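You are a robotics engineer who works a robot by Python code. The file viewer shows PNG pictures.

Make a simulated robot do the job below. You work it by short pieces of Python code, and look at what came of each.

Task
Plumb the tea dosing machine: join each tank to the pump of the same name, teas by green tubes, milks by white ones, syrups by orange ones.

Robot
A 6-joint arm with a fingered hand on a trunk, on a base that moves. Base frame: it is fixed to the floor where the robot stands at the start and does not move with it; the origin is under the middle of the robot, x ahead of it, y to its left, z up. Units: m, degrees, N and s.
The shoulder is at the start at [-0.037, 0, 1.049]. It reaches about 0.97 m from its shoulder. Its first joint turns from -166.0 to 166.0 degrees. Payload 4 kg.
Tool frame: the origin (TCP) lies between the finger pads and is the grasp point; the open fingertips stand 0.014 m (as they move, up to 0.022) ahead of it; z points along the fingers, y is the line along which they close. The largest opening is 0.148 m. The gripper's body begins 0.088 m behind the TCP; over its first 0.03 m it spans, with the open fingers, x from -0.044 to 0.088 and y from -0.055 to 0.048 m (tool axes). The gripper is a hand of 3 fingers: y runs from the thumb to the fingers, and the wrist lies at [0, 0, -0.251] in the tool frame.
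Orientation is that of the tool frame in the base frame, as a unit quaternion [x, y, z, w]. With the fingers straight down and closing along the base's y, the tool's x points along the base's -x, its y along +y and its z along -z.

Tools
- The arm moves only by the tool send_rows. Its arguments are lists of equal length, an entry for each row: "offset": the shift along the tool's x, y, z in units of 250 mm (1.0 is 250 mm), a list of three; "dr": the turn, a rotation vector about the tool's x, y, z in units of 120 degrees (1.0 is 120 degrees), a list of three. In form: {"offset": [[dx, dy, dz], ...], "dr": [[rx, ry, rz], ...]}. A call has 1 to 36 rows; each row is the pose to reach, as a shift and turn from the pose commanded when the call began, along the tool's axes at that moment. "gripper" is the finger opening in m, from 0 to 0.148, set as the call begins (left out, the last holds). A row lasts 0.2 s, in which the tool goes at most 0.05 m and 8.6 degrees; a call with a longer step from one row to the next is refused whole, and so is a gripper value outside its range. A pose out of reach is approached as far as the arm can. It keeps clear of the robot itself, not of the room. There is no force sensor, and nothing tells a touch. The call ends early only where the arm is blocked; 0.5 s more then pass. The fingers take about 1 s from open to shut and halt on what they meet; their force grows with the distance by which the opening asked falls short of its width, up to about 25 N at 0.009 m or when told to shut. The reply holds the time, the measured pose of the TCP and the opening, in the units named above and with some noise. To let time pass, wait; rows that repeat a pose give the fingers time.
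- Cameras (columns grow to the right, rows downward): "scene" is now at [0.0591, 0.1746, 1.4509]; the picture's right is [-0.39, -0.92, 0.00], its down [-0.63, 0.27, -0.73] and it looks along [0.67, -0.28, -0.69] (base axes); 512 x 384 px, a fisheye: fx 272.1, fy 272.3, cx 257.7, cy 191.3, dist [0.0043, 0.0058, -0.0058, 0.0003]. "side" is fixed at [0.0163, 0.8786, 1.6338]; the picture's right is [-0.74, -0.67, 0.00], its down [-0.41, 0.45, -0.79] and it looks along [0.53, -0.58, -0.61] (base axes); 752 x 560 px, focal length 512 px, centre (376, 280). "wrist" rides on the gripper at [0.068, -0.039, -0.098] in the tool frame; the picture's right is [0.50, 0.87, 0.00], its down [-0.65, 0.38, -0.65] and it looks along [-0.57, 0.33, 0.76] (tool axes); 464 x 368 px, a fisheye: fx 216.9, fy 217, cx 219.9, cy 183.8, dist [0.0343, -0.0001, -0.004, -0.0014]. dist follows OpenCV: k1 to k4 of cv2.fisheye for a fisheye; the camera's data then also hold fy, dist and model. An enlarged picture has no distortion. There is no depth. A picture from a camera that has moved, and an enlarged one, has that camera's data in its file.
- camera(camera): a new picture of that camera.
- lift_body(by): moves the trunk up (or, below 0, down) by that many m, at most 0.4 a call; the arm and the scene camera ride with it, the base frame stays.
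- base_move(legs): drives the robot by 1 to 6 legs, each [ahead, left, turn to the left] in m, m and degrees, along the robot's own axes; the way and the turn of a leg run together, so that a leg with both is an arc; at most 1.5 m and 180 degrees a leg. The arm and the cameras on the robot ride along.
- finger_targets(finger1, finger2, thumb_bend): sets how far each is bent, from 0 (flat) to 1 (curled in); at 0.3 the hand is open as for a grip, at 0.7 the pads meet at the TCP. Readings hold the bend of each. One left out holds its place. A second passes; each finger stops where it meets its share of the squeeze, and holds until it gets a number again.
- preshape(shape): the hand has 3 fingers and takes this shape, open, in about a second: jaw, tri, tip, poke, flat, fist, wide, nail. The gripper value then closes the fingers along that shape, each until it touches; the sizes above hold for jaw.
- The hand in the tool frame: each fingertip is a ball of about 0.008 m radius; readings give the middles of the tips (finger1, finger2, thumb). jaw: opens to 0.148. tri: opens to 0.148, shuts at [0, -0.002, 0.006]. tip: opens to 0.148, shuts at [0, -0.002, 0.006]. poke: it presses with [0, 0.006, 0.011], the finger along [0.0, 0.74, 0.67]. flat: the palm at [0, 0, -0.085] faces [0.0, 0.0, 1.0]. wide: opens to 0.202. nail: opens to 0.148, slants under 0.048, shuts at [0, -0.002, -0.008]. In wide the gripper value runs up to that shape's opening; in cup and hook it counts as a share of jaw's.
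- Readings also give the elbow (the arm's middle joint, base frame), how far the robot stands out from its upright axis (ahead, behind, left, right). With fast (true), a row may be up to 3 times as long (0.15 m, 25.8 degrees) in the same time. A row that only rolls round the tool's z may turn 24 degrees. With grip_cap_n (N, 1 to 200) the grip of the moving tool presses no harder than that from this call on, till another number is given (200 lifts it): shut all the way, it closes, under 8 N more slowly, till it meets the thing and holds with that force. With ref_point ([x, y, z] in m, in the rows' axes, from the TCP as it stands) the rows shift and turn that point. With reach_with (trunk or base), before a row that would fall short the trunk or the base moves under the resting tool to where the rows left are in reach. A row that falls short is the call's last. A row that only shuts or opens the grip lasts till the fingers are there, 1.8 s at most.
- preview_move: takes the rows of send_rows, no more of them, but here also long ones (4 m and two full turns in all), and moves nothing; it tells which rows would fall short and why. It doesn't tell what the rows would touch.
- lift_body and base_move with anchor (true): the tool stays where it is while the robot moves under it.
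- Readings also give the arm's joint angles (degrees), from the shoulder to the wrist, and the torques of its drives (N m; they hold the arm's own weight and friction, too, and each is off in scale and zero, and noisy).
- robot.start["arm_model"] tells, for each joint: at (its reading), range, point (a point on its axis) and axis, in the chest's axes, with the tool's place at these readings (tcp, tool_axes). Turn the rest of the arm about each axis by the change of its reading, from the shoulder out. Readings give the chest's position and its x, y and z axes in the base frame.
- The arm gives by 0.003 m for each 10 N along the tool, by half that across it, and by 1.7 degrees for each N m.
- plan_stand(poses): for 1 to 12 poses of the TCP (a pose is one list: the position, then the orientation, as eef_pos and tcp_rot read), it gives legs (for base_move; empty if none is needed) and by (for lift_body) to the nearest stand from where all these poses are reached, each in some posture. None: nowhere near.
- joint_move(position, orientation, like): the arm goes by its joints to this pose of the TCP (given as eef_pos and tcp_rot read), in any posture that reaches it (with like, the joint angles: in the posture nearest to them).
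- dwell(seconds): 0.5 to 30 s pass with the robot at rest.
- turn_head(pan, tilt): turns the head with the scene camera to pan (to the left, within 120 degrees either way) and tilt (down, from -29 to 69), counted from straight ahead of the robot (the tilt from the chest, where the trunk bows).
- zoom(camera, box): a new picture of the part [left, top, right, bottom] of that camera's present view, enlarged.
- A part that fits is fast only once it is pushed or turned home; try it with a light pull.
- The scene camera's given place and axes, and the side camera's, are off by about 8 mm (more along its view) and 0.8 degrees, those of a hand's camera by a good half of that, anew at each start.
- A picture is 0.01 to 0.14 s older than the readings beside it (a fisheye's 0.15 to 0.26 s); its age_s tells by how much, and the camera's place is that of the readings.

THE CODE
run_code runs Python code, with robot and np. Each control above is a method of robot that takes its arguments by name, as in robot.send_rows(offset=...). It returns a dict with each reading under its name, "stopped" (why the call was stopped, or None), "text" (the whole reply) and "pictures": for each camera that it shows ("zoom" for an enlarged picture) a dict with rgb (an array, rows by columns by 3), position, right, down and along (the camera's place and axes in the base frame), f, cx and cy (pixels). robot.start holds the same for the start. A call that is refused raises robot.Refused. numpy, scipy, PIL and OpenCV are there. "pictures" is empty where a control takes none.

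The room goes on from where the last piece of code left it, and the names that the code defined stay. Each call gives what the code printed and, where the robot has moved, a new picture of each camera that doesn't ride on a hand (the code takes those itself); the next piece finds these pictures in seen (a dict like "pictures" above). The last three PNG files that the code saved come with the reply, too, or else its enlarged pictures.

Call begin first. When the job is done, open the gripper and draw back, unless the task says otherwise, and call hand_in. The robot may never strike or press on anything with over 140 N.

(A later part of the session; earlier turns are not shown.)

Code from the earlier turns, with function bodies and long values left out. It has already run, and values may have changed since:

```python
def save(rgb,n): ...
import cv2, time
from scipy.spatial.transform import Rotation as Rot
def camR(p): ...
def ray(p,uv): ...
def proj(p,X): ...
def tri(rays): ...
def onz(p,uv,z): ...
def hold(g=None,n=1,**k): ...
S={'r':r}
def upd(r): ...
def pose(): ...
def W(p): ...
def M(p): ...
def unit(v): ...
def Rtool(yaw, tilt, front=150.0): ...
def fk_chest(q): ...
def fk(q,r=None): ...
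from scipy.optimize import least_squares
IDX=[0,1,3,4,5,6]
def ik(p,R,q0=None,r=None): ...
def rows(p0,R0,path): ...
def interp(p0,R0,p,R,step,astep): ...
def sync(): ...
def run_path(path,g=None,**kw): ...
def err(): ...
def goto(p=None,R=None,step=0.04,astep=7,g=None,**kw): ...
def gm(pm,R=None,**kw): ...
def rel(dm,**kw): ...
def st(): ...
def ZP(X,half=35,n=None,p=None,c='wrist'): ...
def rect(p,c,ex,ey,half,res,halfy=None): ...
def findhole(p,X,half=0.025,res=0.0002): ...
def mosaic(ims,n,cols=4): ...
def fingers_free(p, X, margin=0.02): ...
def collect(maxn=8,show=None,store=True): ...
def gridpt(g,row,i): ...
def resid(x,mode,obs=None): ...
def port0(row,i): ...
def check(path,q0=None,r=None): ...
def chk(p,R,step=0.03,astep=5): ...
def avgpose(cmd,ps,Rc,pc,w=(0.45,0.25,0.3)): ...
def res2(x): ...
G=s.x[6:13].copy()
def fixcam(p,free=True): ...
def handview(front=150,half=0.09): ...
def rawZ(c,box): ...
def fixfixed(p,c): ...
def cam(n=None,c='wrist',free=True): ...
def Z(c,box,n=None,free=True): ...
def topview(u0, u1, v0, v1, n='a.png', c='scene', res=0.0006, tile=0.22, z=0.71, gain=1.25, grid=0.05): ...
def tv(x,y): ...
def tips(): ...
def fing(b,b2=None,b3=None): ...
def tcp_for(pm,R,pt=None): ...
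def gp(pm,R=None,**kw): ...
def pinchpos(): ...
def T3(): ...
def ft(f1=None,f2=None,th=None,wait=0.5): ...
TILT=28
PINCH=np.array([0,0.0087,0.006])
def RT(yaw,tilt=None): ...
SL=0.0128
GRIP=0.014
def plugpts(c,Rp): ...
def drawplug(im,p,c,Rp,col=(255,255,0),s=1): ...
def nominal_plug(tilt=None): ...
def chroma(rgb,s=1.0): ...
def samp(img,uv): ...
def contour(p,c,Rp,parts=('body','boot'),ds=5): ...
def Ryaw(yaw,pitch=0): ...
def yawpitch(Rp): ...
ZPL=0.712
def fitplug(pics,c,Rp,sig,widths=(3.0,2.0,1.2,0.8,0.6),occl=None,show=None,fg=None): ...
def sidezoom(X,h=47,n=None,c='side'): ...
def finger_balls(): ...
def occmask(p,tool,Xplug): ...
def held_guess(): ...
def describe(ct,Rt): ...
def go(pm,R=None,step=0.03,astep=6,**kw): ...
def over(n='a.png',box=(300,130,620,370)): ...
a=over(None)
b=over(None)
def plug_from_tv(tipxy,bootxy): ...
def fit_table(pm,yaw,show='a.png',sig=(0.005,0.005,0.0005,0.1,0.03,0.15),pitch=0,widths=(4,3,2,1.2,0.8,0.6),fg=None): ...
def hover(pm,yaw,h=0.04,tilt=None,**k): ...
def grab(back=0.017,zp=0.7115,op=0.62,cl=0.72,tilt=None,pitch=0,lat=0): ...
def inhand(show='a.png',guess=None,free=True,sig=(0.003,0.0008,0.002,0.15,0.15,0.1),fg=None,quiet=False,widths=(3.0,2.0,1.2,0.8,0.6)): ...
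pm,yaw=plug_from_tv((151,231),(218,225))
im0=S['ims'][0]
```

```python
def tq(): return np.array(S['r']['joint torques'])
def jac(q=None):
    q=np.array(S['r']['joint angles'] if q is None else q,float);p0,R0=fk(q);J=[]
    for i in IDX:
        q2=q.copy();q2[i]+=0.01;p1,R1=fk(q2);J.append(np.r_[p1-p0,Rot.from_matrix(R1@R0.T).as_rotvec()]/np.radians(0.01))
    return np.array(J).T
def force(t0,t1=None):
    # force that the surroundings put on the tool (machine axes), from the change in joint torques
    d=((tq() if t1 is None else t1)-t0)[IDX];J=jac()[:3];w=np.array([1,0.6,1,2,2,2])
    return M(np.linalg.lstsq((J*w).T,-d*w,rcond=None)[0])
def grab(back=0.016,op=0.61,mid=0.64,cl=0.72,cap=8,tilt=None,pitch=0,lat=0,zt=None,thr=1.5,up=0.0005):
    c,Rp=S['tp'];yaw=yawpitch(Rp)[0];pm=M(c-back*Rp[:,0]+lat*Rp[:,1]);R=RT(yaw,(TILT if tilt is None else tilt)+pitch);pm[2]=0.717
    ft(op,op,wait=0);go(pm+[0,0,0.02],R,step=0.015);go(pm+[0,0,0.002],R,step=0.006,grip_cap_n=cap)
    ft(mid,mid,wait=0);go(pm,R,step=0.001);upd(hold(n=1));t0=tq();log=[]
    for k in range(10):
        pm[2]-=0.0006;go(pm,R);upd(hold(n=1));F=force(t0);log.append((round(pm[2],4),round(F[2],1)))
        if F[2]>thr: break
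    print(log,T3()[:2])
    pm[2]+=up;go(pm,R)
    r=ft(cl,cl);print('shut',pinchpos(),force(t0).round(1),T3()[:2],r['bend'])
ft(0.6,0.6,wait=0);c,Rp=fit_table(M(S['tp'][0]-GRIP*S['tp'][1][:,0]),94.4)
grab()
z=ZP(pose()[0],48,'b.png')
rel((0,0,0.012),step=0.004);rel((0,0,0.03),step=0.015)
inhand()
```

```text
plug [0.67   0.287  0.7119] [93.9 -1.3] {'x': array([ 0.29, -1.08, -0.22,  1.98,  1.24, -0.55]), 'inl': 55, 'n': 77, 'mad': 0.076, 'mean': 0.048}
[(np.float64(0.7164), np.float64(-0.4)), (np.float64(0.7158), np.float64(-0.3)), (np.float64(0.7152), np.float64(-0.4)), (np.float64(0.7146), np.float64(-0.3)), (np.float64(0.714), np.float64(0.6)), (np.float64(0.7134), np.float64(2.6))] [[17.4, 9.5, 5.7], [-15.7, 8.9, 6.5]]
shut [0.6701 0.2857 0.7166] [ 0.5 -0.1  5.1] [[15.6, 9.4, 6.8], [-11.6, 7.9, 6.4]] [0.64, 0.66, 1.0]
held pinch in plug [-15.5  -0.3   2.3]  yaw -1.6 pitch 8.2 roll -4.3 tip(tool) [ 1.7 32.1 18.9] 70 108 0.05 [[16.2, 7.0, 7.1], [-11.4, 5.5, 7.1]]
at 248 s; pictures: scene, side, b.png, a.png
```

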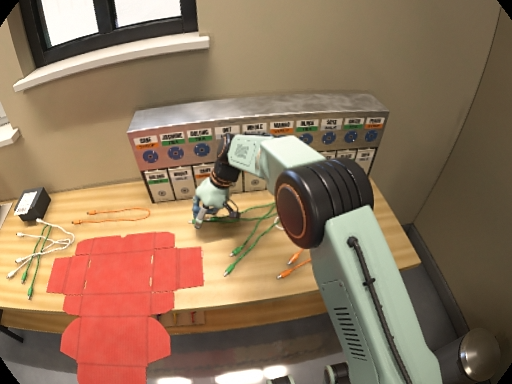

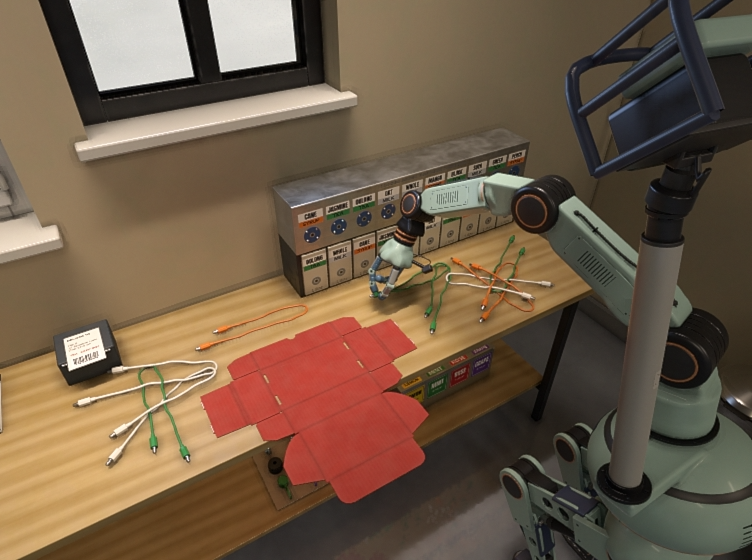

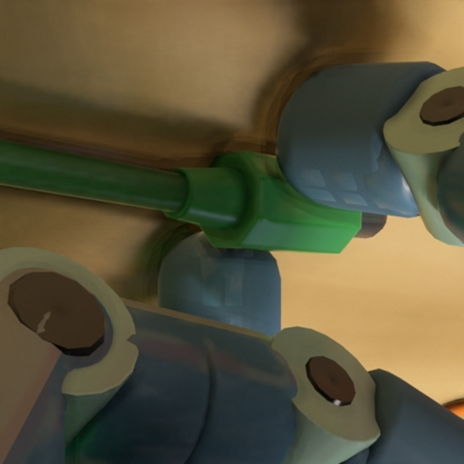

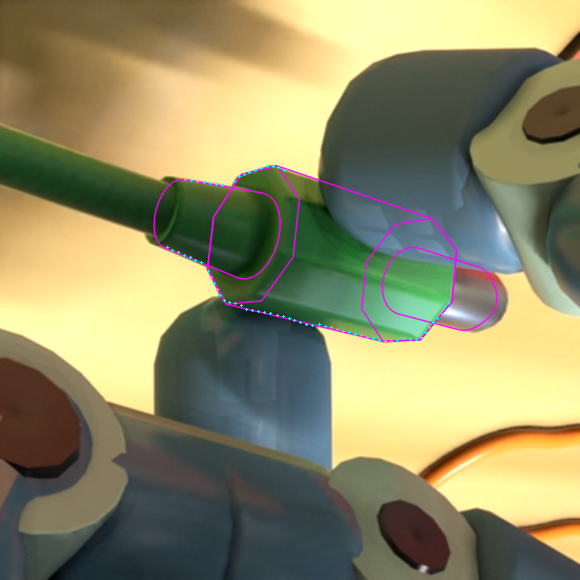

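```python
SL=0.0138
for k in range(3):
    upd(robot.dwell(seconds=2));inhand(None,guess=S['h'])
ims=S['ims']
upd(hold(n=1,grip_cap_n=25));ft(0.72,0.72);inhand(None,guess=S['h'])
for k in range(3):
    upd(robot.dwell(seconds=2))
    if inhand(None,guess=S['h']) is None: break
mosaic(ims+S['ims'],'a.png')
```

```text
held pinch in plug [-16.    0.1   2.9]  yaw -0.8 pitch 9.6 roll -5.4 tip(tool) [ 1.7 33.6 19.3] 72 110 0.04 [[16.2, 7.0, 7.1], [-11.4, 5.5, 7.1]]
held pinch in plug [-16.1   0.2   3.1]  yaw -0.5 pitch 10.0 roll -5.8 tip(tool) [ 1.7 33.7 19.3] 72 110 0.038 [[16.2, 7.0, 7.1], [-11.4, 5.5, 7.1]]
held pinch in plug [-16.1   0.2   3.2]  yaw -0.4 pitch 10.2 roll -5.8 tip(tool) [ 1.7 33.8 19.3] 72 110 0.036 [[16.2, 7.0, 7.1], [-11.4, 5.5, 7.1]]
EMPTY [[8.2, 3.3, 5.3], [-3.1, 1.2, 3.1], [0.0, 27.6, -41.2]]
EMPTY [[8.2, 3.3, 5.3], [-3.1, 1.2, 3.1], [0.0, 28.3, -38.7]]
at 261 s; pictures: scene, side, a.png
```

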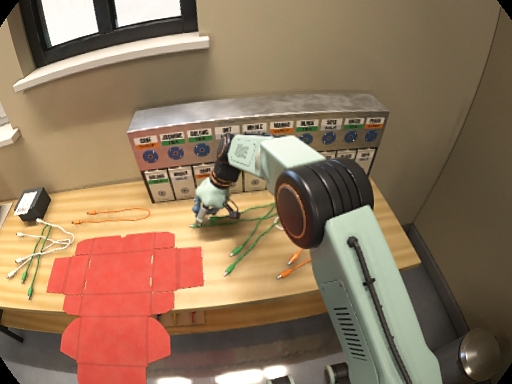

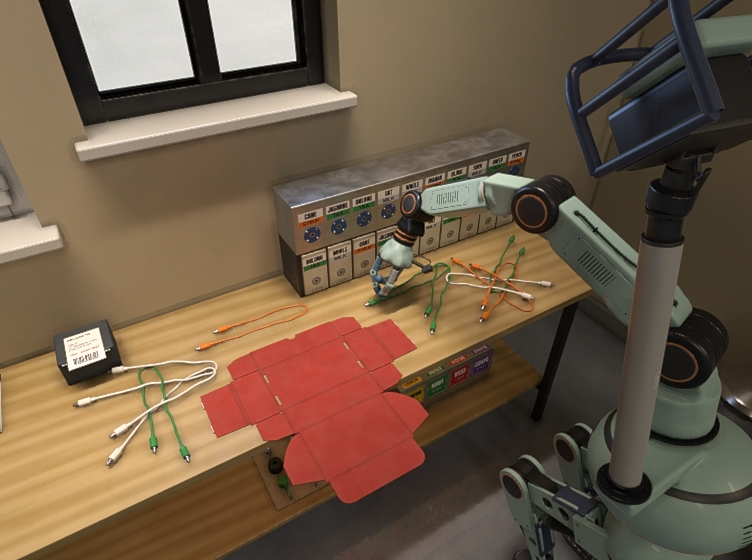

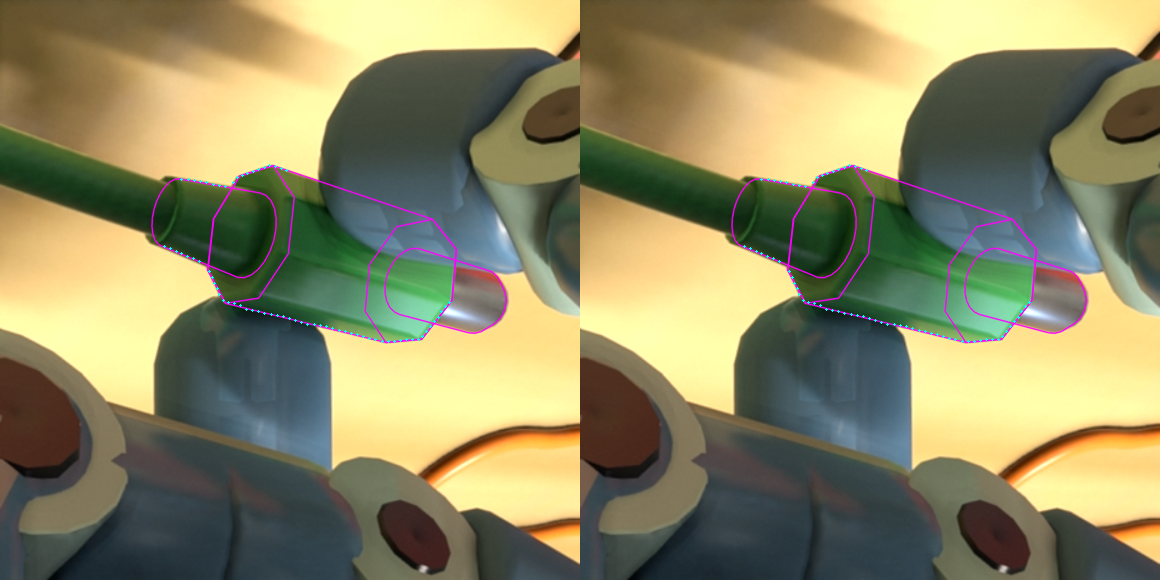

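```python
def touch(pm,R,z0=0.718,thr=1.5,dz=0.0005):
    T=np.array(S['r']['fingertips']);pt=(T[0]+T[1])/2;pm=np.array([pm[0],pm[1],z0])
    def g(pm,**k): return goto(W(pm)-R@pt,R,**k)
    g(pm+[0,0,0.03],step=0.02,astep=6);g(pm+[0,0,0.002],step=0.008);g(pm,step=0.001);upd(hold(n=1));t0=tq();L=[]
    for k in range(18):
        pm[2]-=dz;g(pm);upd(hold(n=1));F=force(t0);p,RR=pose();L.append((pm[2],(p+RR@pt)[2],F[2]))
        if F[2]>4: break
    L=np.array(L);g(pm+[0,0,0.04],step=0.01)
    print('cmd-meas',np.mean(L[:-3,0]-L[:-3,1]).round(4),[(round(a,4),round(c,1)) for a,b,c in L[-5:].tolist()])
ft(0.64,0.64);go((0.6,0.25,0.85),RT(45,20));go((0.47,0.2,0.80),RT(-60,20))
for fr,th in [(90,28),(90,40),(90,0),(90,-15),(90,-28),(90,-40)]:
    R=Rtool(-90,th,fr);print(th,chk(tcp_for((0.455,0.22,0.72),R),R)['q']);touch((0.455,0.22),R)
```

```text
28 [-40.5  35.6   0.   95.1 -32.4  63.8 151.9]
cmd-meas -0.0003 [(0.7145, 0.7), (0.714, 0.4), (0.7135, 3.8), (0.713, 3.7), (0.7125, 8.5)]
40 [-43.3  42.7   0.   87.7 -36.8  76.1 155.6]
cmd-meas -0.0011 [(0.713, 3.4), (0.7125, 1.7), (0.712, 2.1), (0.7115, 1.1), (0.711, 11.4)]
0 [-29.8  23.5   0.  109.8 -10.5  36.3 127.7]
cmd-meas -0.0011 [(0.714, 0.5), (0.7135, 0.5), (0.713, 0.5), (0.7125, 3.4), (0.712, 6.9)]
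-15 [-22.1  20.7   0.  115.7  20.2  27.9  93.8]
cmd-meas -0.0007 [(0.7145, -0.0), (0.714, 0.4), (0.7135, 0.9), (0.713, 1.5), (0.7125, 4.4)]
-28 [-14.9  21.2   0.  119.2  52.1  30.8  58.1]
cmd-meas -0.0004 [(0.715, 0.5), (0.7145, 0.4), (0.714, 0.5), (0.7135, 1.3), (0.713, 4.4)]
-40 [ -8.6  24.1   0.  120.8  70.4  40.4  35.7]
cmd-meas -0.0015 [(0.7125, 2.3), (0.712, 2.2), (0.7115, 3.7), (0.711, 3.6), (0.7105, 4.9)]
at 364 s; pictures: scene, side
```

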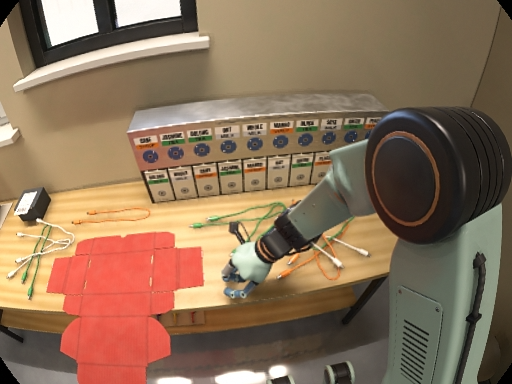

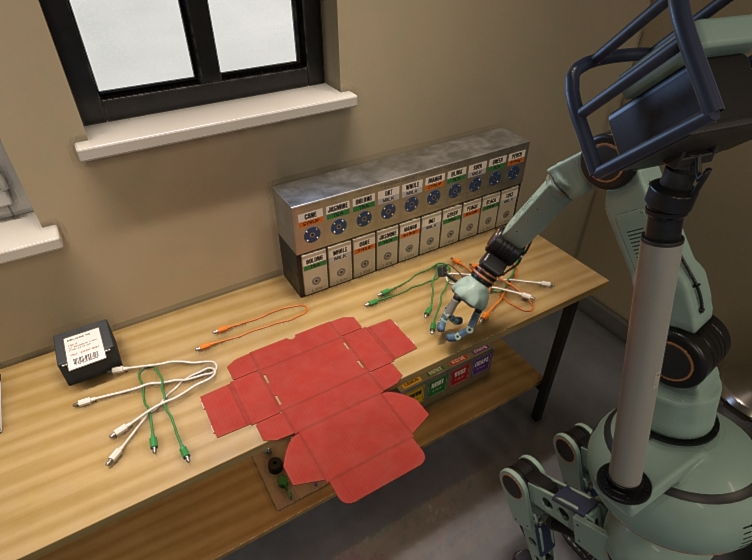

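```python
import inspect
def fitplug(pics,c,Rp,sig,widths=(3.0,2.0,1.2,0.8,0.6),occl=None,show=None,fg=None,extra=None):
    c0,R0=c.copy(),Rp.copy();x=np.zeros(6);sig=np.array(sig,float);CH=[chroma(p['rgb']) for p in pics]
    LU=[np.log(cv2.GaussianBlur(p['rgb'].astype(np.float32).mean(2),(0,0),1.0)+6) for p in pics]
    def ps(x): return c0+R0@x[:3]+(R0@Rot.from_rotvec(x[3:]).as_matrix()-R0)@[GRIP,0,0],R0@Rot.from_rotvec(x[3:]).as_matrix()
    for wmm in widths:
        c,Rp=ps(x);data=[]
        for k,(p,ch) in enumerate(zip(pics,CH)):
            L,u,n=contour(p,c,Rp);sc=p['f']/((c-p['position'])@p['along'])/1000
            mk=np.zeros(ch.shape[:2],np.uint8);cv2.fillConvexPoly(mk,cv2.convexHull(proj(p,plugpts(c,Rp)['body']).astype(np.int32)),1);mk=cv2.erode(mk,np.ones((9,9)))
            oc=occl[k] if occl else np.zeros_like(mk)
            f_=np.median(ch[(mk>0)&(oc==0)],0) if fg is None else np.array(fg);S['fg']=f_
            D=np.linalg.norm(ch-f_,axis=2).astype(np.float32);w=int(wmm*sc)+4;t=np.arange(-w,w+1)
            pts=u[:,None]+t[None,:,None]*n[:,None];pr=samp(D,pts);lu=samp(LU[k],pts);pc=samp(ch,pts);tt=t[2:-2]
            gD=pr[:,4:]-pr[:,:-4];gC=np.linalg.norm(pc[:,4:]-pc[:,:-4],axis=2);gL=np.abs(lu[:,4:]-lu[:,:-4])
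            g=np.where(gD>0.01,np.minimum(gC,0.5)+0.3*np.minimum(gL,3*gC),0)*np.exp(-(pr[:,:-4]/0.8)**2)*np.exp(-0.5*(tt/w)**2)
            j=g.argmax(1);gm_=g.max(1);off=[]
            for r_,l_,jj in zip(pc,lu,j):
                a=np.c_[r_,0.5*l_][max(0,jj-1):jj+6];d=np.linalg.norm(np.diff(a,axis=0),axis=1)**2;off.append(t[max(0,jj-1)]+(d*(np.arange(len(d))+.5)).sum()/(d.sum()+1e-12))
            e=u+np.array(off)[:,None]*n;ok=(gm_>0.06)&(samp(oc.astype(np.float32),e[None])[0]<0.1)&(samp(oc.astype(np.float32),u[None])[0]<0.1)&(e.min(1)>2)&(e[:,0]<ch.shape[1]-3)&(e[:,1]<ch.shape[0]-3)
            data.append((p,L[ok],e[ok],n[ok],sc,len(ok)))
        def f(x):
            c,Rp=ps(x);o=[np.zeros(1)]
            for p,L,e,n,sc,_ in data:
                if len(L)>1:o.append(((proj(p,c+L@Rp.T)-e)*n).sum(1)/sc/0.2)
            r=np.concatenate(o);k=max(1,wmm*1.5)
            return np.r_[np.sign(r)*k*np.sqrt(np.log1p((r/k)**2))*0.6,x/sig,extra(c,Rp) if extra else []]
        s=least_squares(f,x,x_scale=[.001]*3+[.03]*3);x=s.x
    c,Rp=ps(x);r=np.concatenate([np.zeros(1)]+[((proj(p,c+L@Rp.T)-e)*n).sum(1)/sc for p,L,e,n,sc,_ in data if len(L)>1])
    info=dict(x=np.r_[x[:3]*1000,np.degrees(x[3:])].round(1).tolist(),inl=int((np.abs(r)<0.3).sum()),n=sum(d[5] for d in data),mad=round(float(np.median(np.abs(r))),3))
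    ims=[]
    for p,L,e,n,sc,_ in data:
        im=np.clip(p['rgb']*1.3,0,255).astype(np.uint8);drawplug(im,p,c,Rp,(255,0,255))
        for q in e: cv2.circle(im,(int(q[0]),int(q[1])),1,(0,255,255),-1)
        ims.append(im)
    if show: mosaic(ims,show,3)
    S['ims']=ims
    return c,Rp,info
def inhand(show='a.png',guess=None,free=True,fg=None,quiet=False,pitches=(0,12,24),settle=True):
    if settle: upd(hold(n=2))
    p=cam(free=free);pp,RR=p['tool'];uv=proj(p,pp+RR@PINCH);z=Z('wrist',[uv[0]-60,uv[1]-42,uv[0]+46,uv[1]+42],free=free);pp,RR=z['tool']
    T=np.array(S['r']['fingertips']);S['z']=z;S['p']=p
    if T[0,0]-T[1,0]<0.019: print('EMPTY',T3());S['ims']=[z['rgb']];save(z['rgb'],show or 'a.png');return None
    mid=(T[0]+T[1])/2;m=occmask(z,z['tool'],pp+RR@PINCH);midw=pp+RR@mid
    gs=[guess] if guess else []
    for a in (pitches if not guess else ()):
        Rt=nominal_plug(GT[0])[1]@Rot.from_euler('y',-a,degrees=True).as_matrix();gs.append((mid+0.0155*Rt[:,0]-0.0025*Rt[:,2],Rt))
    best=None
    for ct,Rt in gs:
        c,Rp,info=fitplug([z],pp+RR@ct,RR@Rt,(0.004,0.003,0.003,0.15,0.2,0.12),occl=[m],fg=fg,widths=(3,2,1.2,0.8,0.6,0.6),extra=lambda c,Rp:[(midw-c)@(RR[:,0]*0+Rp[:,1])/0.0004])
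        if best is None or info['inl']>best[2]['inl']: best=(c,Rp,info,S['ims'])
    c,Rp,info,S['ims']=best;S['h']=(RR.T@(c-pp),RR.T@Rp)
    if show: mosaic(S['ims'],show)
    if not quiet: print('held',describe(*S['h']),info['inl'],info['n'],info['mad'],T3()[:2])
    return S['h']
GT=[28]
ft(0.6,0.6,wait=0);go((0.5,0.2,0.85),RT(-90,0));go((0.58,0.15,0.88),RT(0,15));go((0.5,-0.2,1.0),RT(0,10));upd(hold(n=2))
topview(0.40,0.83,-0.1,0.42,res=0.0007);
```

```text
at 375 s; pictures: scene, side, a.png
```

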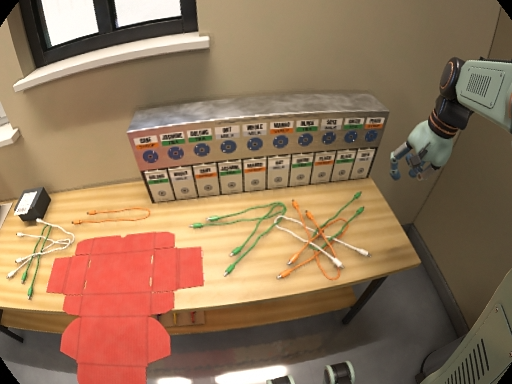

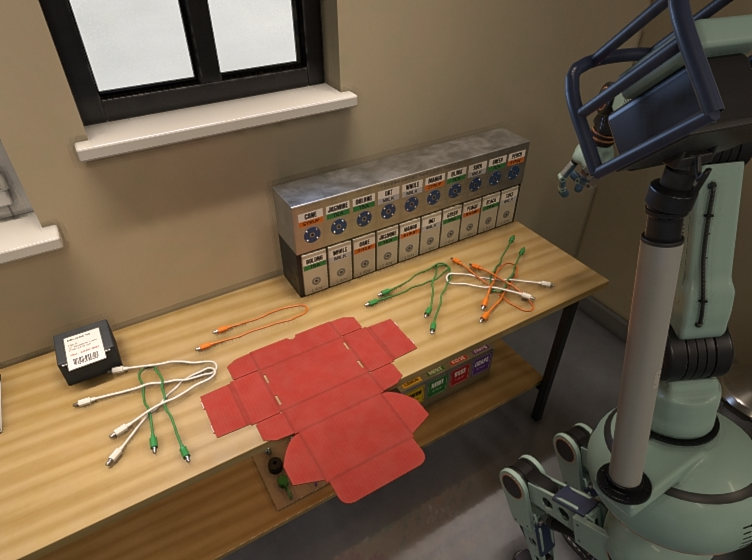

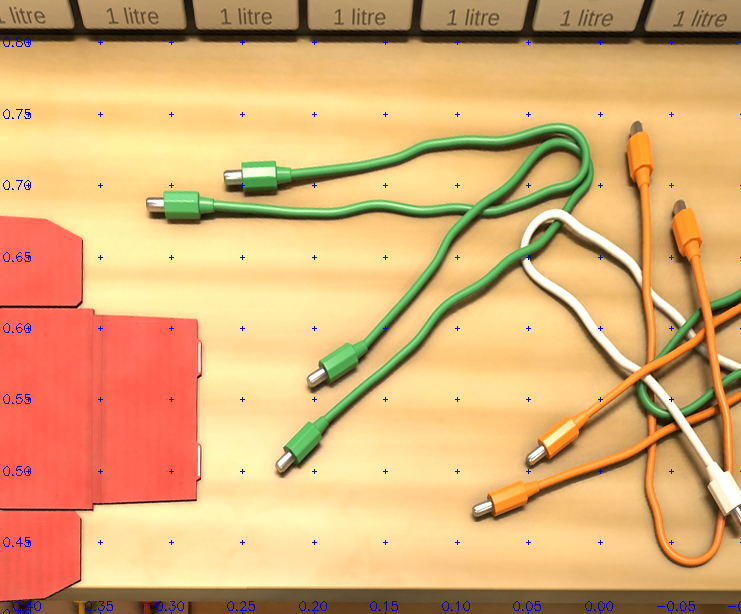

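```python
def grab(back=0.0155,op=0.61,mid=0.64,cl=0.72,cap=12,tilt=None,pitch=0,lat=0,thr=1.5,up=0.0,z0=0.7155,zmin=0.7125):
    c,Rp=S['tp'];yaw=yawpitch(Rp)[0];pm=M(c-back*Rp[:,0]+lat*Rp[:,1]);tilt=TILT if tilt is None else tilt;GT[0]=tilt;R=RT(yaw,tilt+pitch);pm[2]=z0
    ft(op,op,wait=0);go(pm+[0,0,0.022],R,step=0.015);go(pm+[0,0,0.003],R,step=0.006,grip_cap_n=cap)
    ft(mid,mid,wait=0);go(pm,R,step=0.001);upd(hold(n=1));t0=tq();log=[]
    while pm[2]>zmin+1e-5:
        pm[2]-=0.0006;go(pm,R);upd(hold(n=1));F=force(t0);log.append((round(float(pm[2]),4),round(float(F[2]),1)))
        if F[2]>thr: break
    if up: pm[2]+=up;go(pm,R)
    r=ft(cl,cl);print(log[-2:],'shut',pinchpos(),force(t0).round(1),T3()[:2])
pm,yaw=plug_from_tv((146,204),(214,206));print(pm,yaw)
go((0.58,0.1,0.92),RT(40,20))
hover(pm,yaw,tilt=32);ims=S['ims']
grab(tilt=32)
rel((0,0,0.012),step=0.004);rel((0,0,0.02),step=0.015)
h=inhand();ims+=S['ims']
if h:
    rel((0,-0.02,0.07),step=0.015);h=inhand();ims+=S['ims']
mosaic(ims,'a.png')
```

```text
[0.6864 0.2895 0.712 ] 88.31531568210377
plug [0.6844 0.2899 0.7119] [87.6 -1.9] {'x': [0.3, 2.0, -0.1, -3.6, 1.9, -0.6], 'inl': 74, 'n': 77, 'mad': 0.058}
[(0.7131, 0.8), (0.7125, 2.3)] shut [0.6845 0.2896 0.7154] [0.4 0.1 5.1] [[15.4, 8.6, 7.5], [-13.6, 7.7, 6.9]]
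held pinch in plug [-13.4   0.    2.8]  yaw -7.0 pitch 21.0 roll 7.5 tip(tool) [-2.3 34.  13. ] 19 115 0.23 [[15.9, 8.7, 6.8], [-14.8, 6.1, 7.0]]
held pinch in plug [-17.2  -0.    3. ]  yaw -10.2 pitch 18.6 roll 1.8 tip(tool) [-4.6 37.1 14.6] 11 107 0.541 [[15.9, 8.7, 6.8], [-14.8, 6.1, 7.0]]
at 397 s; pictures: scene, side, a.png
```

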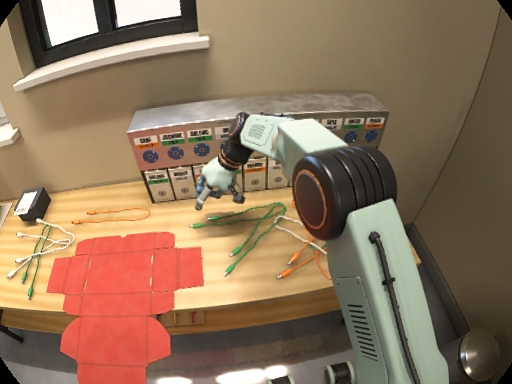

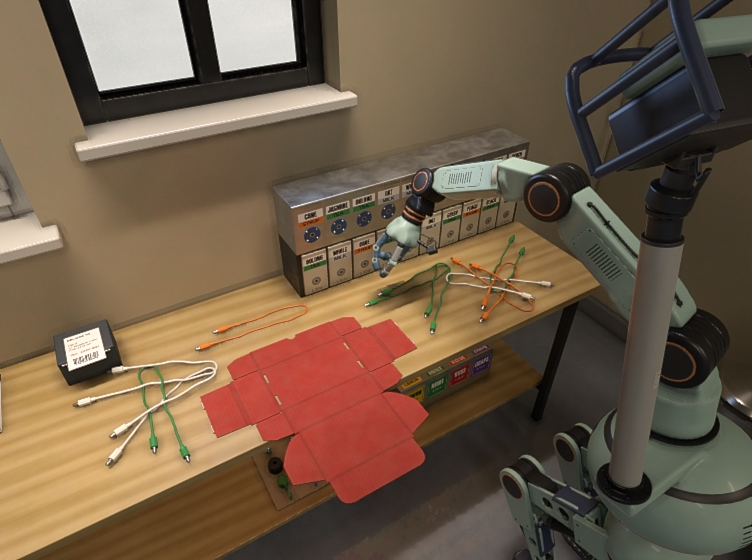

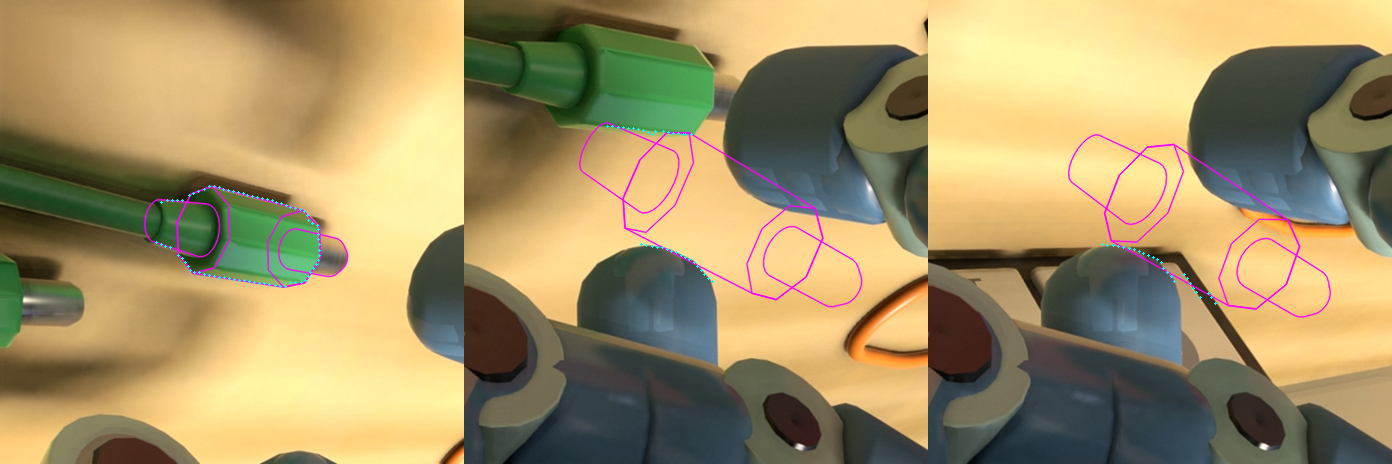

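```python
def gap(): T=np.array(S['r']['fingertips']);return round(float(T[0,0]-T[1,0])*1000,1)
ft(0.6,0.6,wait=0)
hover(M(S['tp'][0]-GRIP*S['tp'][1][:,0]),87.6,tilt=32)
grab(tilt=32,cap=200,cl=0.665,up=0.0004)
rel((0,0,0.002),step=0.001);ft(0.665,0.665);print(gap(),T3())
rel((0,0,0.010),step=0.004);print(gap(),T3());rel((0,0,0.01),step=0.015)
h=inhand();print(gap(),S['r']['bend'])
```

```text
plug [0.6844 0.2904 0.7121] [88.6 -1. ] {'x': [0.6, 0.1, 0.2, 1.8, 1.0, 1.0], 'inl': 74, 'n': 77, 'mad': 0.065}
[(0.7131, 0.2), (0.7125, 2.9)] shut [0.6849 0.2893 0.7166] [ 0.4 -0.8  2.1] [[23.6, 11.9, 8.8], [-9.6, 9.3, 5.6]]
24.3 [[13.8, 4.7, 4.4], [-10.5, 10.7, 6.7], [-0.7, 27.8, -39.0]]
22.4 [[13.8, 4.7, 4.4], [-8.6, 9.9, 5.2], [-0.7, 27.8, -39.0]]
held pinch in plug [-19.2  -0.1   4.4]  yaw 5.8 pitch 10.5 roll 2.7 tip(tool) [ 1.5 36.  18.3] 14 112 0.034 [[9.7, 4.8, 3.1], [-13.9, 7.3, 5.4]]
23.6 [0.7, 0.66, 1.0]
at 417 s; pictures: scene, side, a.png
```

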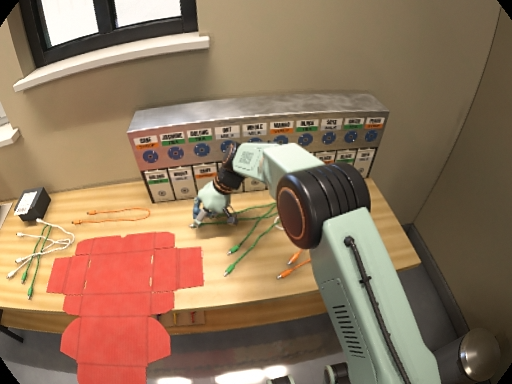

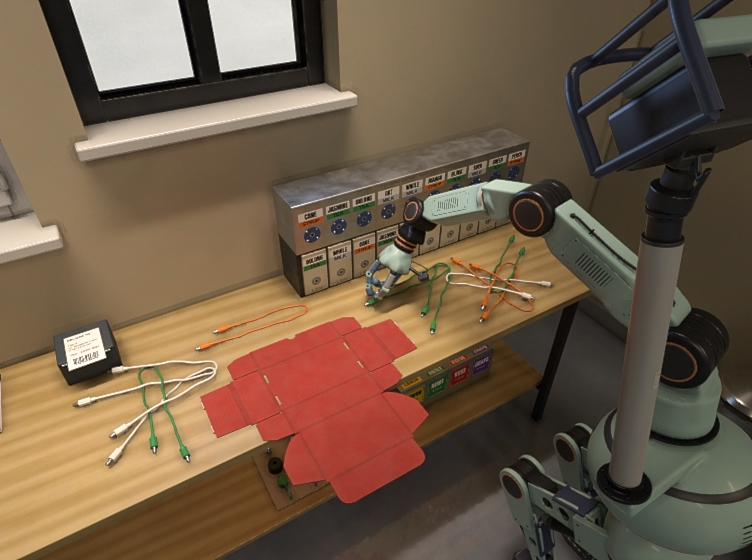

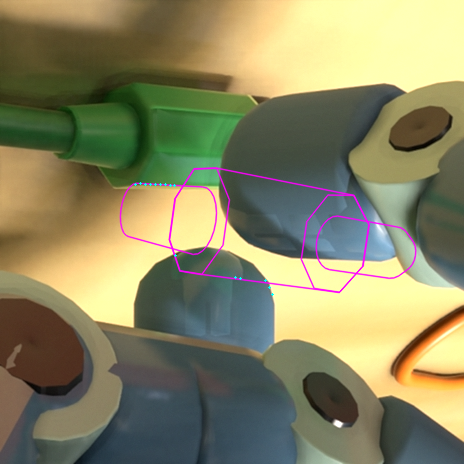

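```python
rel((0,0,0.04))
def watch(n=4):
    for k in range(n):
        r=upd(hold(n=1));print('   ',r['time_s'],r['bend'],T3()[:2],gap())
watch(4)
for b in [0.61,0.64,0.665]:
    r=ft(b,b,wait=0);print(b,r['time_s'],r['bend'],T3()[:2],gap());watch(3)
upd(hold(n=1,grip_cap_n=10))
for b in [0.61,0.64,0.665]:
    r=ft(b,b,wait=0);print(b,r['time_s'],r['bend'],T3()[:2],gap());watch(3)
print(r['text'])
```

```text
418.3 [0.7, 0.66, 1.0] [[9.7, 4.8, 3.1], [-13.9, 7.3, 5.4]] 23.6
    419.0 [0.7, 0.66, 1.0] [[9.7, 4.8, 3.1], [-13.9, 7.3, 5.4]] 23.6
    419.3 [0.7, 0.66, 1.0] [[9.7, 4.8, 3.1], [-13.9, 7.3, 5.4]] 23.6
    420.0 [0.7, 0.66, 1.0] [[9.7, 4.8, 3.1], [-13.9, 7.3, 5.4]] 23.6
0.61 420.9 [0.61, 0.61, 1.0] [[20.8, 12.1, 6.0], [-21.3, 11.7, 5.8]] 42.1
    421.2 [0.61, 0.61, 0.99] [[20.8, 12.1, 6.0], [-21.3, 11.7, 5.8]] 42.1
    421.5 [0.61, 0.61, 1.0] [[20.8, 12.1, 6.0], [-21.3, 11.7, 5.8]] 42.1
    421.9 [0.61, 0.61, 0.99] [[20.8, 12.1, 6.0], [-21.3, 11.7, 5.8]] 42.1
0.64 422.9 [0.64, 0.64, 1.0] [[16.0, 8.5, 6.1], [-17.0, 9.7, 6.2]] 33.0
    423.3 [0.64, 0.64, 0.99] [[16.0, 8.5, 6.1], [-17.0, 9.7, 6.2]] 33.0
    423.6 [0.64, 0.64, 1.0] [[16.0, 8.5, 6.1], [-17.0, 9.7, 6.2]] 33.0
    424.0 [0.64, 0.64, 0.99] [[16.0, 8.5, 6.1], [-17.0, 9.7, 6.2]] 33.0
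0.665 425.0 [0.66, 0.66, 1.0] [[13.0, 7.7, 5.6], [-14.3, 8.0, 6.2]] 27.3
    425.5 [0.66, 0.66, 0.99] [[13.0, 7.7, 5.6], [-14.3, 8.0, 6.2]] 27.3
    425.7 [0.66, 0.66, 1.0] [[13.0, 7.7, 5.6], [-14.3, 8.0, 6.2]] 27.3
    426.2 [0.66, 0.66, 0.99] [[13.0, 7.7, 5.6], [-14.3, 8.0, 6.2]] 27.3
0.61 427.6 [0.61, 0.61, 0.99] [[21.3, 11.9, 5.5], [-20.8, 12.1, 6.5]] 42.1
    428.3 [0.61, 0.61, 1.0] [[21.3, 11.9, 5.5], [-20.3, 13.1, 6.7]] 41.6
    429.0 [0.61, 0.61, 1.0] [[21.3, 11.9, 5.5], [-20.3, 13.1, 6.7]] 41.6
    429.7 [0.61, 0.61, 1.0] [[21.3, 11.9, 5.5], [-20.3, 13.1, 6.7]] 41.6
0.64 430.5 [0.64, 0.64, 0.99] [[17.4, 9.6, 6.1], [-16.2, 9.5, 6.2]] 33.6
    430.9 [0.64, 0.64, 1.0] [[17.4, 9.6, 6.1], [-16.2, 9.5, 6.2]] 33.6
    431.4 [0.64, 0.64, 1.0] [[17.4, 9.6, 6.1], [-16.2, 9.5, 6.2]] 33.6
    431.6 [0.64, 0.64, 1.0] [[17.4, 9.6, 6.1], [-16.2, 9.5, 6.2]] 33.6
0.665 432.9 [0.66, 0.66, 1.0] [[14.2, 8.2, 5.5], [-12.9, 8.2, 7.0]] 27.1
    433.2 [0.66, 0.66, 1.0] [[14.2, 8.2, 5.5], [-12.9, 8.2, 7.0]] 27.1
    433.8 [0.66, 0.66, 1.0] [[14.2, 8.2, 5.5], [-12.9, 8.2, 7.0]] 27.1
    434.1 [0.66, 0.66, 1.0] [[14.2, 8.2, 5.5], [-12.9, 8.2, 7.0]] 27.1
time_s: 432.9
eef_pos: [0.735, 0.0701, 0.7755]
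tcp_rot: [0.152, 0.949, 0.272, 0.043]
width: 0.0361
shape: fingers
bend: [0.66, 0.66, 1.0]
fingertips: [[0.0142, 0.0082, 0.0055], [-0.0129, 0.0082, 0.007], [0.0003, 0.027, -0.0379]]
joint angles: [-13.3, 45.2, 0.0, 60.7, 33.7, 58.2, -92.8]
joint torques: [-0.42, -21.94, -0.31, -6.69, 0.57, 0.21, 0.01]
elbow: [0.3719, -0.0405, 1.1169]
trunk travel left (down, up): [-0.099, 0.218]
robot x, y, heading: [0.0685, -0.0192, -16.7]
stands out: [0.668, 0.317, 0.348, 0.26]
chest position: [0.0083, -0.0035, 0.9538]
chest axes: [[0.935, -0.281, -0.2163], [0.2879, 0.9577, 0.0], [0.2071, -0.0623, 0.9763]]
head pan, tilt: [-10.1, 44.9]
at 434 s; pictures: scene, side
```

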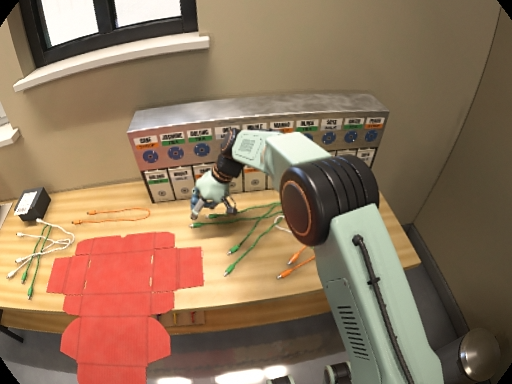

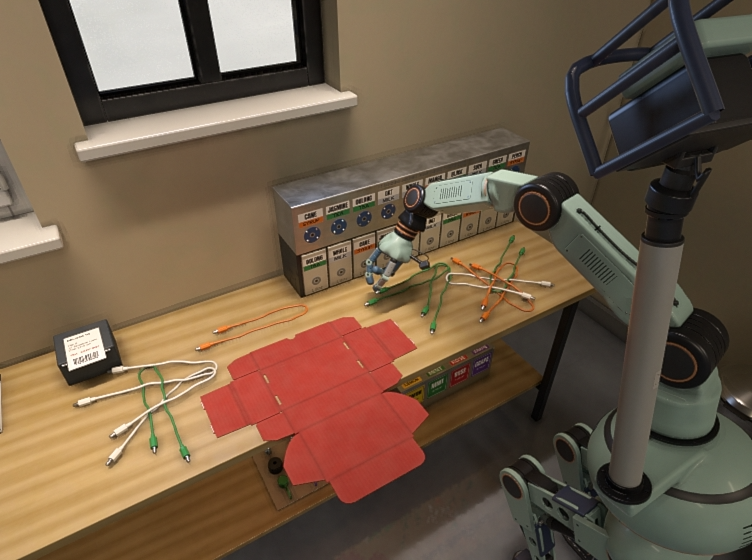

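```python
def grab(back=0.0155,op=0.61,mid=0.638,cl=0.70,cap=12,tilt=None,pitch=0,lat=0,thr=1.5,up=0.0012,z0=0.7155,zmin=0.7119,probe=True):
    c,Rp=S['tp'];yaw=yawpitch(Rp)[0];pm=M(c-back*Rp[:,0]+lat*Rp[:,1]);tilt=TILT if tilt is None else tilt;GT[0]=tilt;R=RT(yaw,tilt+pitch);pm[2]=z0
    ft(op,op,wait=0);go(pm+[0,0,0.022],R,step=0.015);go(pm+[0,0,0.003],R,step=0.006,grip_cap_n=cap)
    ft(mid-0.008,mid-0.008,wait=0);go(pm,R,step=0.001);upd(hold(n=1));t0=tq();log=[]
    while probe and pm[2]>zmin+1e-5:
        pm[2]-=0.0006;go(pm,R);upd(hold(n=1));F=force(t0);log.append((round(float(pm[2]),4),round(float(F[2]),1)))
        if F[2]>thr: break
    if probe:
        pm[2]+=up+0.001;go(pm,R);ft(mid,mid,wait=0);pm[2]-=0.001;go(pm,R);upd(hold(n=1))
    f0=force(t0).round(1);r=ft(cl,cl);print(log[-2:],'before',f0,'shut',pinchpos(),force(t0).round(1),T3()[:2],gap())
ft(0.6,0.6,wait=0)
hover(M(S['tp'][0]-GRIP*S['tp'][1][:,0]),88.6,tilt=32);ims=S['ims']
grab(tilt=32,up=0.0015)
rel((0,0,0.010),step=0.003);print(gap(),T3());rel((0,0,0.015),step=0.015)
h=inhand();print(gap(),S['r']['bend']);mosaic(ims+S['ims'],'a.png')
```

```text
plug [0.6873 0.2908 0.7123] [91.6 -0.5] {'x': [0.5, -2.9, 0.2, -1.5, 0.5, 3.0], 'inl': 75, 'n': 80, 'mad': 0.077}
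[(0.7125, 0.5), (0.7119, 2.3)] before [-0.   0.1 -0. ] shut [0.6874 0.288  0.7181] [ 1.1 -1.2  6. ] [[14.1, 6.9, 8.9], [-12.9, 6.8, 8.0]] 27.0
28.7 [[13.7, 6.9, 8.6], [-15.0, 6.8, 9.6], [-0.1, 29.3, -38.5]]
held pinch in plug [-16.9  -0.2   4.6]  yaw 1.0 pitch -0.9 roll -0.8 tip(tool) [ 0.  31.5 27.9] 61 100 0.058 [[13.7, 6.9, 8.6], [-15.0, 6.8, 9.6]]
28.7 [0.65, 0.64, 1.0]
at 454 s; pictures: scene, side, a.png
```

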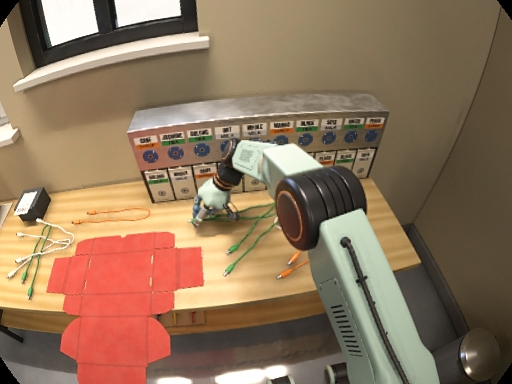

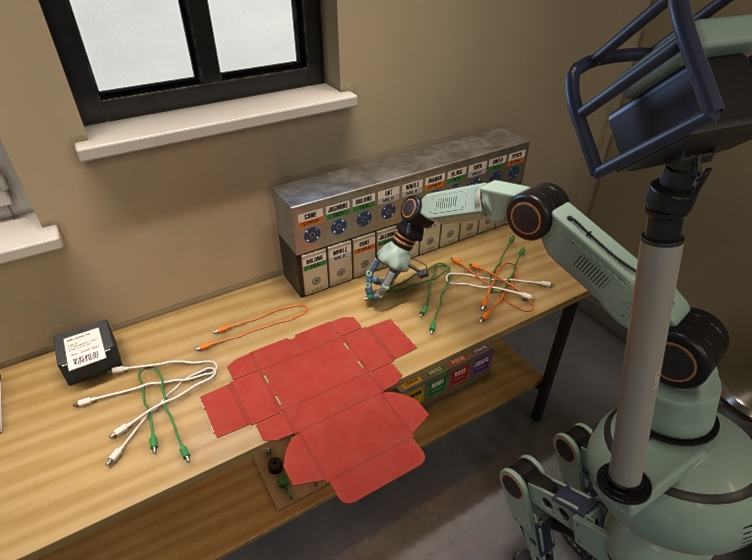

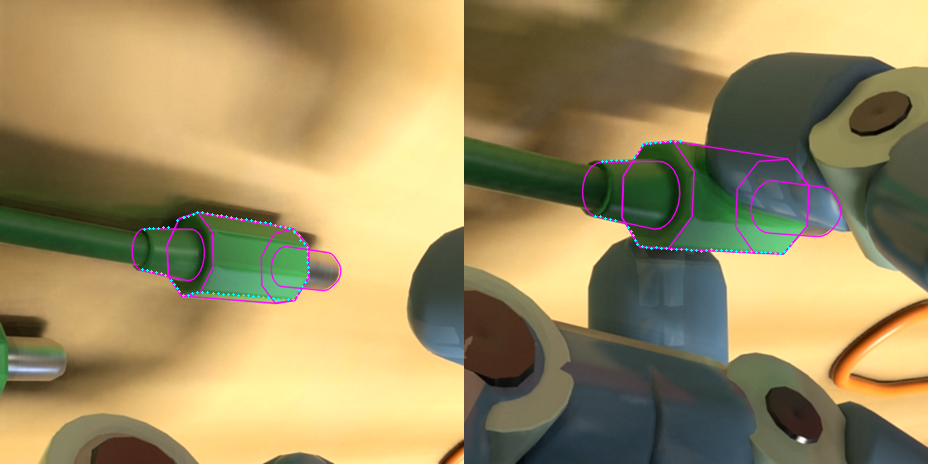

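```python
def tipz(): p,R=pose();T=np.array(S['r']['fingertips']);return M(p+R@((T[0]+T[1])/2))
def cmdpinch(): p,R=S['cmd'];return M(p+R@PINCH)
t0=tq();pm=cmdpinch();pm[2]=0.722;go(pm,step=0.006);upd(hold(n=1));t0=tq()
for z in [0.718,0.715,0.713,0.711,0.709,0.707,0.705]:
    pm[2]=z;go(pm,step=0.002);upd(hold(n=1));F=force(t0);print(z,tipz(),F.round(1),T3()[:2],gap())
    if F[2]>22 or tipz()[2]<0.7135: break
inhand('b.png',free=False,guess=S['h']);ims=S['ims']
pm[2]=0.722;go(pm,step=0.003);rel((0,0,0.015),step=0.01);h=inhand(guess=S['h']);print(gap());mosaic(ims+S['ims'],'b.png')
```

```text
0.718 [0.6874 0.2895 0.7163] [0.1 0.2 1. ] [[13.7, 6.9, 8.6], [-15.0, 6.8, 9.6]] 28.7
0.715 [0.6867 0.2898 0.715 ] [-0.1  0.1  4.3] [[13.7, 6.9, 8.6], [-13.2, 8.1, 9.6]] 26.9
0.713 [0.6876 0.2911 0.7166] [-0.4 -0.3  7.9] [[13.1, 8.4, 8.6], [-13.2, 8.1, 9.6]] 26.3
0.711 [0.6883 0.2904 0.7151] [ 1.3 -1.8 11.4] [[13.4, 8.1, 9.5], [-13.6, 9.6, 9.8]] 27.0
0.709 [0.6881 0.2895 0.715 ] [ 0.1 -2.3 13.4] [[13.4, 8.1, 9.5], [-12.8, 9.0, 8.5]] 26.2
0.707 [0.6881 0.29   0.7151] [-0.5 -2.  16.9] [[14.0, 9.6, 9.0], [-13.4, 10.4, 9.1]] 27.4
0.705 [0.6877 0.2898 0.7159] [-0.9 -3.2 18.8] [[14.4, 11.1, 9.0], [-13.0, 11.3, 9.0]] 27.4
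held pinch in plug [-11.    0.    4.7]  yaw -8.9 pitch -8.0 roll -11.7 tip(tool) [-4.4 28.4 27.5] 27 86 0.288 [[14.4, 11.1, 9.0], [-13.8, 11.7, 9.9]]
held pinch in plug [-16.   -0.2   3.7]  yaw 2.1 pitch 0.3 roll -2.1 tip(tool) [ 1.3 33.4 27.4] 63 100 0.067 [[14.6, 8.4, 11.0], [-14.2, 9.1, 9.7]]
28.8
at 466 s; pictures: scene, side, a.png, b.png
```

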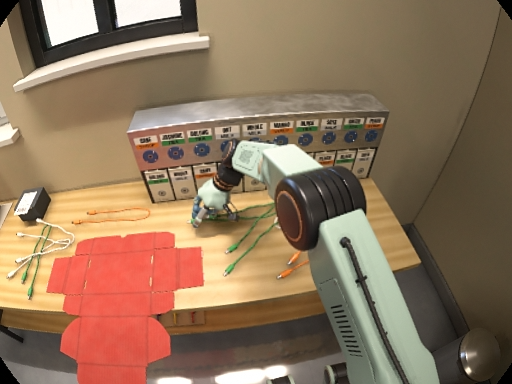

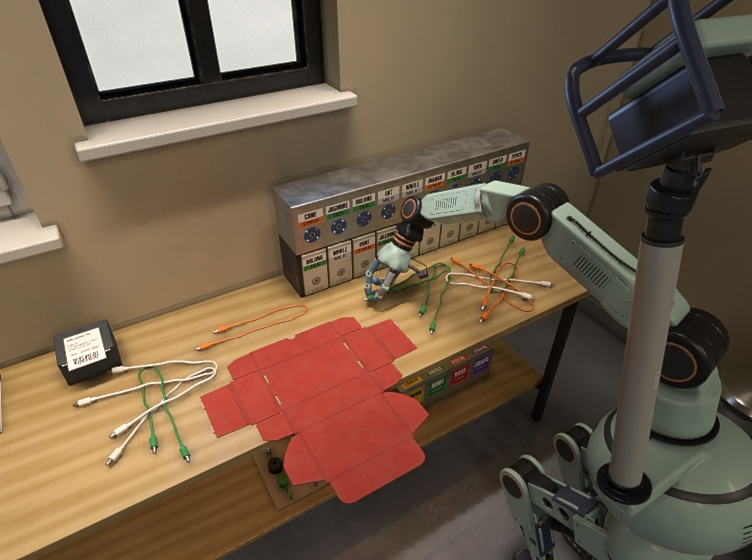

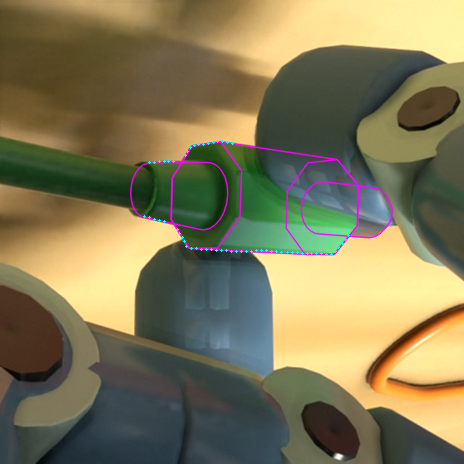

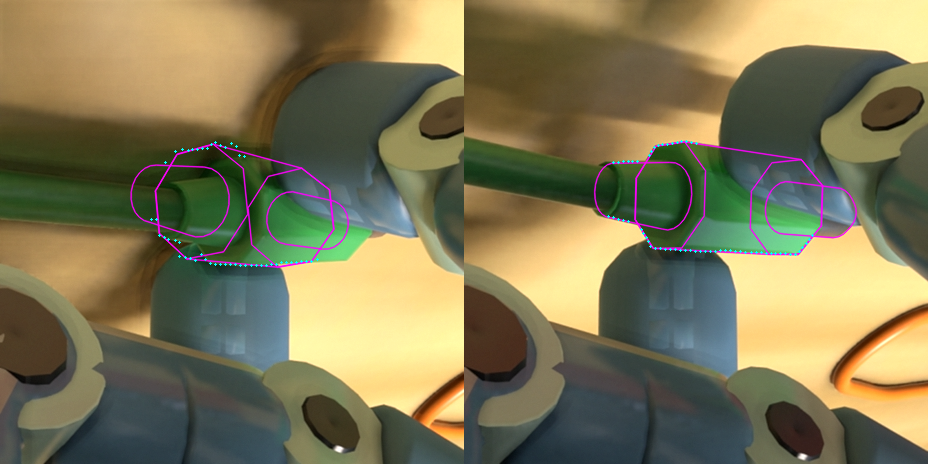

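```python
MYAW=np.degrees(G[4])
def visible(p,X,rad=0.007):
    pp,RR=p['tool'];d=X-p['position'];dist=np.linalg.norm(d);d=d/dist
    for b,r in finger_balls():
        q=pp+RR@b-p['position'];n=np.linalg.norm(q)
        if n<dist and np.arccos(np.clip(q@d/n,-1,1))<np.arcsin(min(1,r/n))+rad/dist: return False
    uv=proj(p,X)
    return 40<uv[0]<420 and 25<uv[1]<322 and np.degrees(np.arccos(d@p['along']))<52 and M(d)[0]>0.45
OCC=set()
def locate(row,i,show=None,maxn=4,free=True,half=0.012,p=None):
    p=p or cam(free=free);X0=port0(row,i);c=[]
    for r_ in 'TP':
        for j in range(10):
            X=port0(r_,j);d=np.linalg.norm(X-X0)
            if d<0.25 and (r_,j) not in OCC and visible(p,W(X)): c.append((d,r_,j))
    c.sort();obs=[];ims=[]
    for d,r_,j in c[:maxn+2]:
        X=W(port0(r_,j)+S.get('goff',0));uv=proj(p,X);z=Z('wrist',[uv[0]-39,uv[1]-31,uv[0]+39,uv[1]+31] if uv[1]>31 else [uv[0]-39,0,uv[0]+39,62],free=free)
        Y,sc,rad,rms,im=findhole(z,X,half+0.004);ok=sc>0.4 and rms<0.00022 and 0.0041<rad<0.005;ims.append(im)
        if ok: obs.append((r_,j,z['position'],unit(Y-z['position']),d))
        if len(obs)>=maxn: break
    def f(x):
        o=[]
        for r_,j,pc,dd,d in obs: o+=list(np.cross(W(port0(r_,j)+x)-pc,dd)/(0.00015+0.003*d))
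        return np.r_[o,(x-S.get('goff',0))/S.get('gsig',0.0015)]
    s=least_squares(f,np.zeros(3),x_scale=0.001)
    if show and ims: mosaic(ims,show,6)
    print('sockets',[(o[0]+str(o[1])) for o in obs],'off',(s.x*1000).round(1),'res',np.abs(s.fun[:-3]).max().round(1) if obs else None)
    pp,RR=p['tool'];S['sock_t']=RR.T@(W(X0+s.x)-pp);S['n_obs']=len(obs);S['off']=s.x
    return X0+s.x
def pose_for(tipm,yaw=None,pitch=0,h=None):
    # tool pose that puts the held plug's tip at tipm, axis at yaw/pitch, with the pinch axis level
    ct,Rt=h or S['h'];a=Rt[:,0];l=unit(np.cross(np.cross(a,[-1,0,0]),a));l=l*np.sign(l@nominal_plug()[1][:,1]);F=np.c_[a,l,np.cross(a,l)]
    R=Ryaw(MYAW if yaw is None else yaw,pitch)@F.T
    return W(tipm)-R@(ct+SL*a),R
def gotool(p,R,step=0.03,astep=6,**kw):
    c_=check(interp(*S['cmd'],p,R,step,astep))
    if c_['err']>0.0005 or c_['lim'] or c_['maxstep']>25: raise RuntimeError('path %s'%c_)
    return goto(p,R,step=step,astep=astep,**kw)
X=port0('T',3)
go((0.70,0.25,0.755),RT(60,32),step=0.01,astep=4);h=inhand(None,guess=S['h']);ims=S['ims']
if h:
    gotool(*pose_for(X-[0.03,0,0]),step=0.01,astep=4);h=inhand(None,guess=S['h']);ims+=S['ims']+[S['p']['rgb']];st()
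    locate('T',3,'b.png',p=S['p'])
mosaic(ims,'a.png')
```

```text
held pinch in plug [-14.8  -0.    7.3]  yaw -3.5 pitch 12.8 roll 0.8 tip(tool) [-1.4 34.4 24. ] 15 107 0.285 [[13.3, 7.9, 10.0], [-12.9, 9.7, 9.0]]
held pinch in plug [-11.1   0.    8.7]  yaw -5.1 pitch 16.0 roll -2.1 tip(tool) [-2.3 31.3 23.1] 19 109 0.091 [[13.3, 7.9, 10.0], [-12.9, 9.7, 9.0]]
t 472.3 M [0.735  0.1674 0.7691] q [-15.3, 42.2, 0.0, 63.0, -8.3, 47.9, 16.1] w 0.0397 err [ 0.8  -0.46  2.39] [ 0.09 -0.08  0.14]
sockets ['T2'] off [-0.3  0.6 -0.3] res 0.1
at 472 s; pictures: scene, side, b.png, a.png
```

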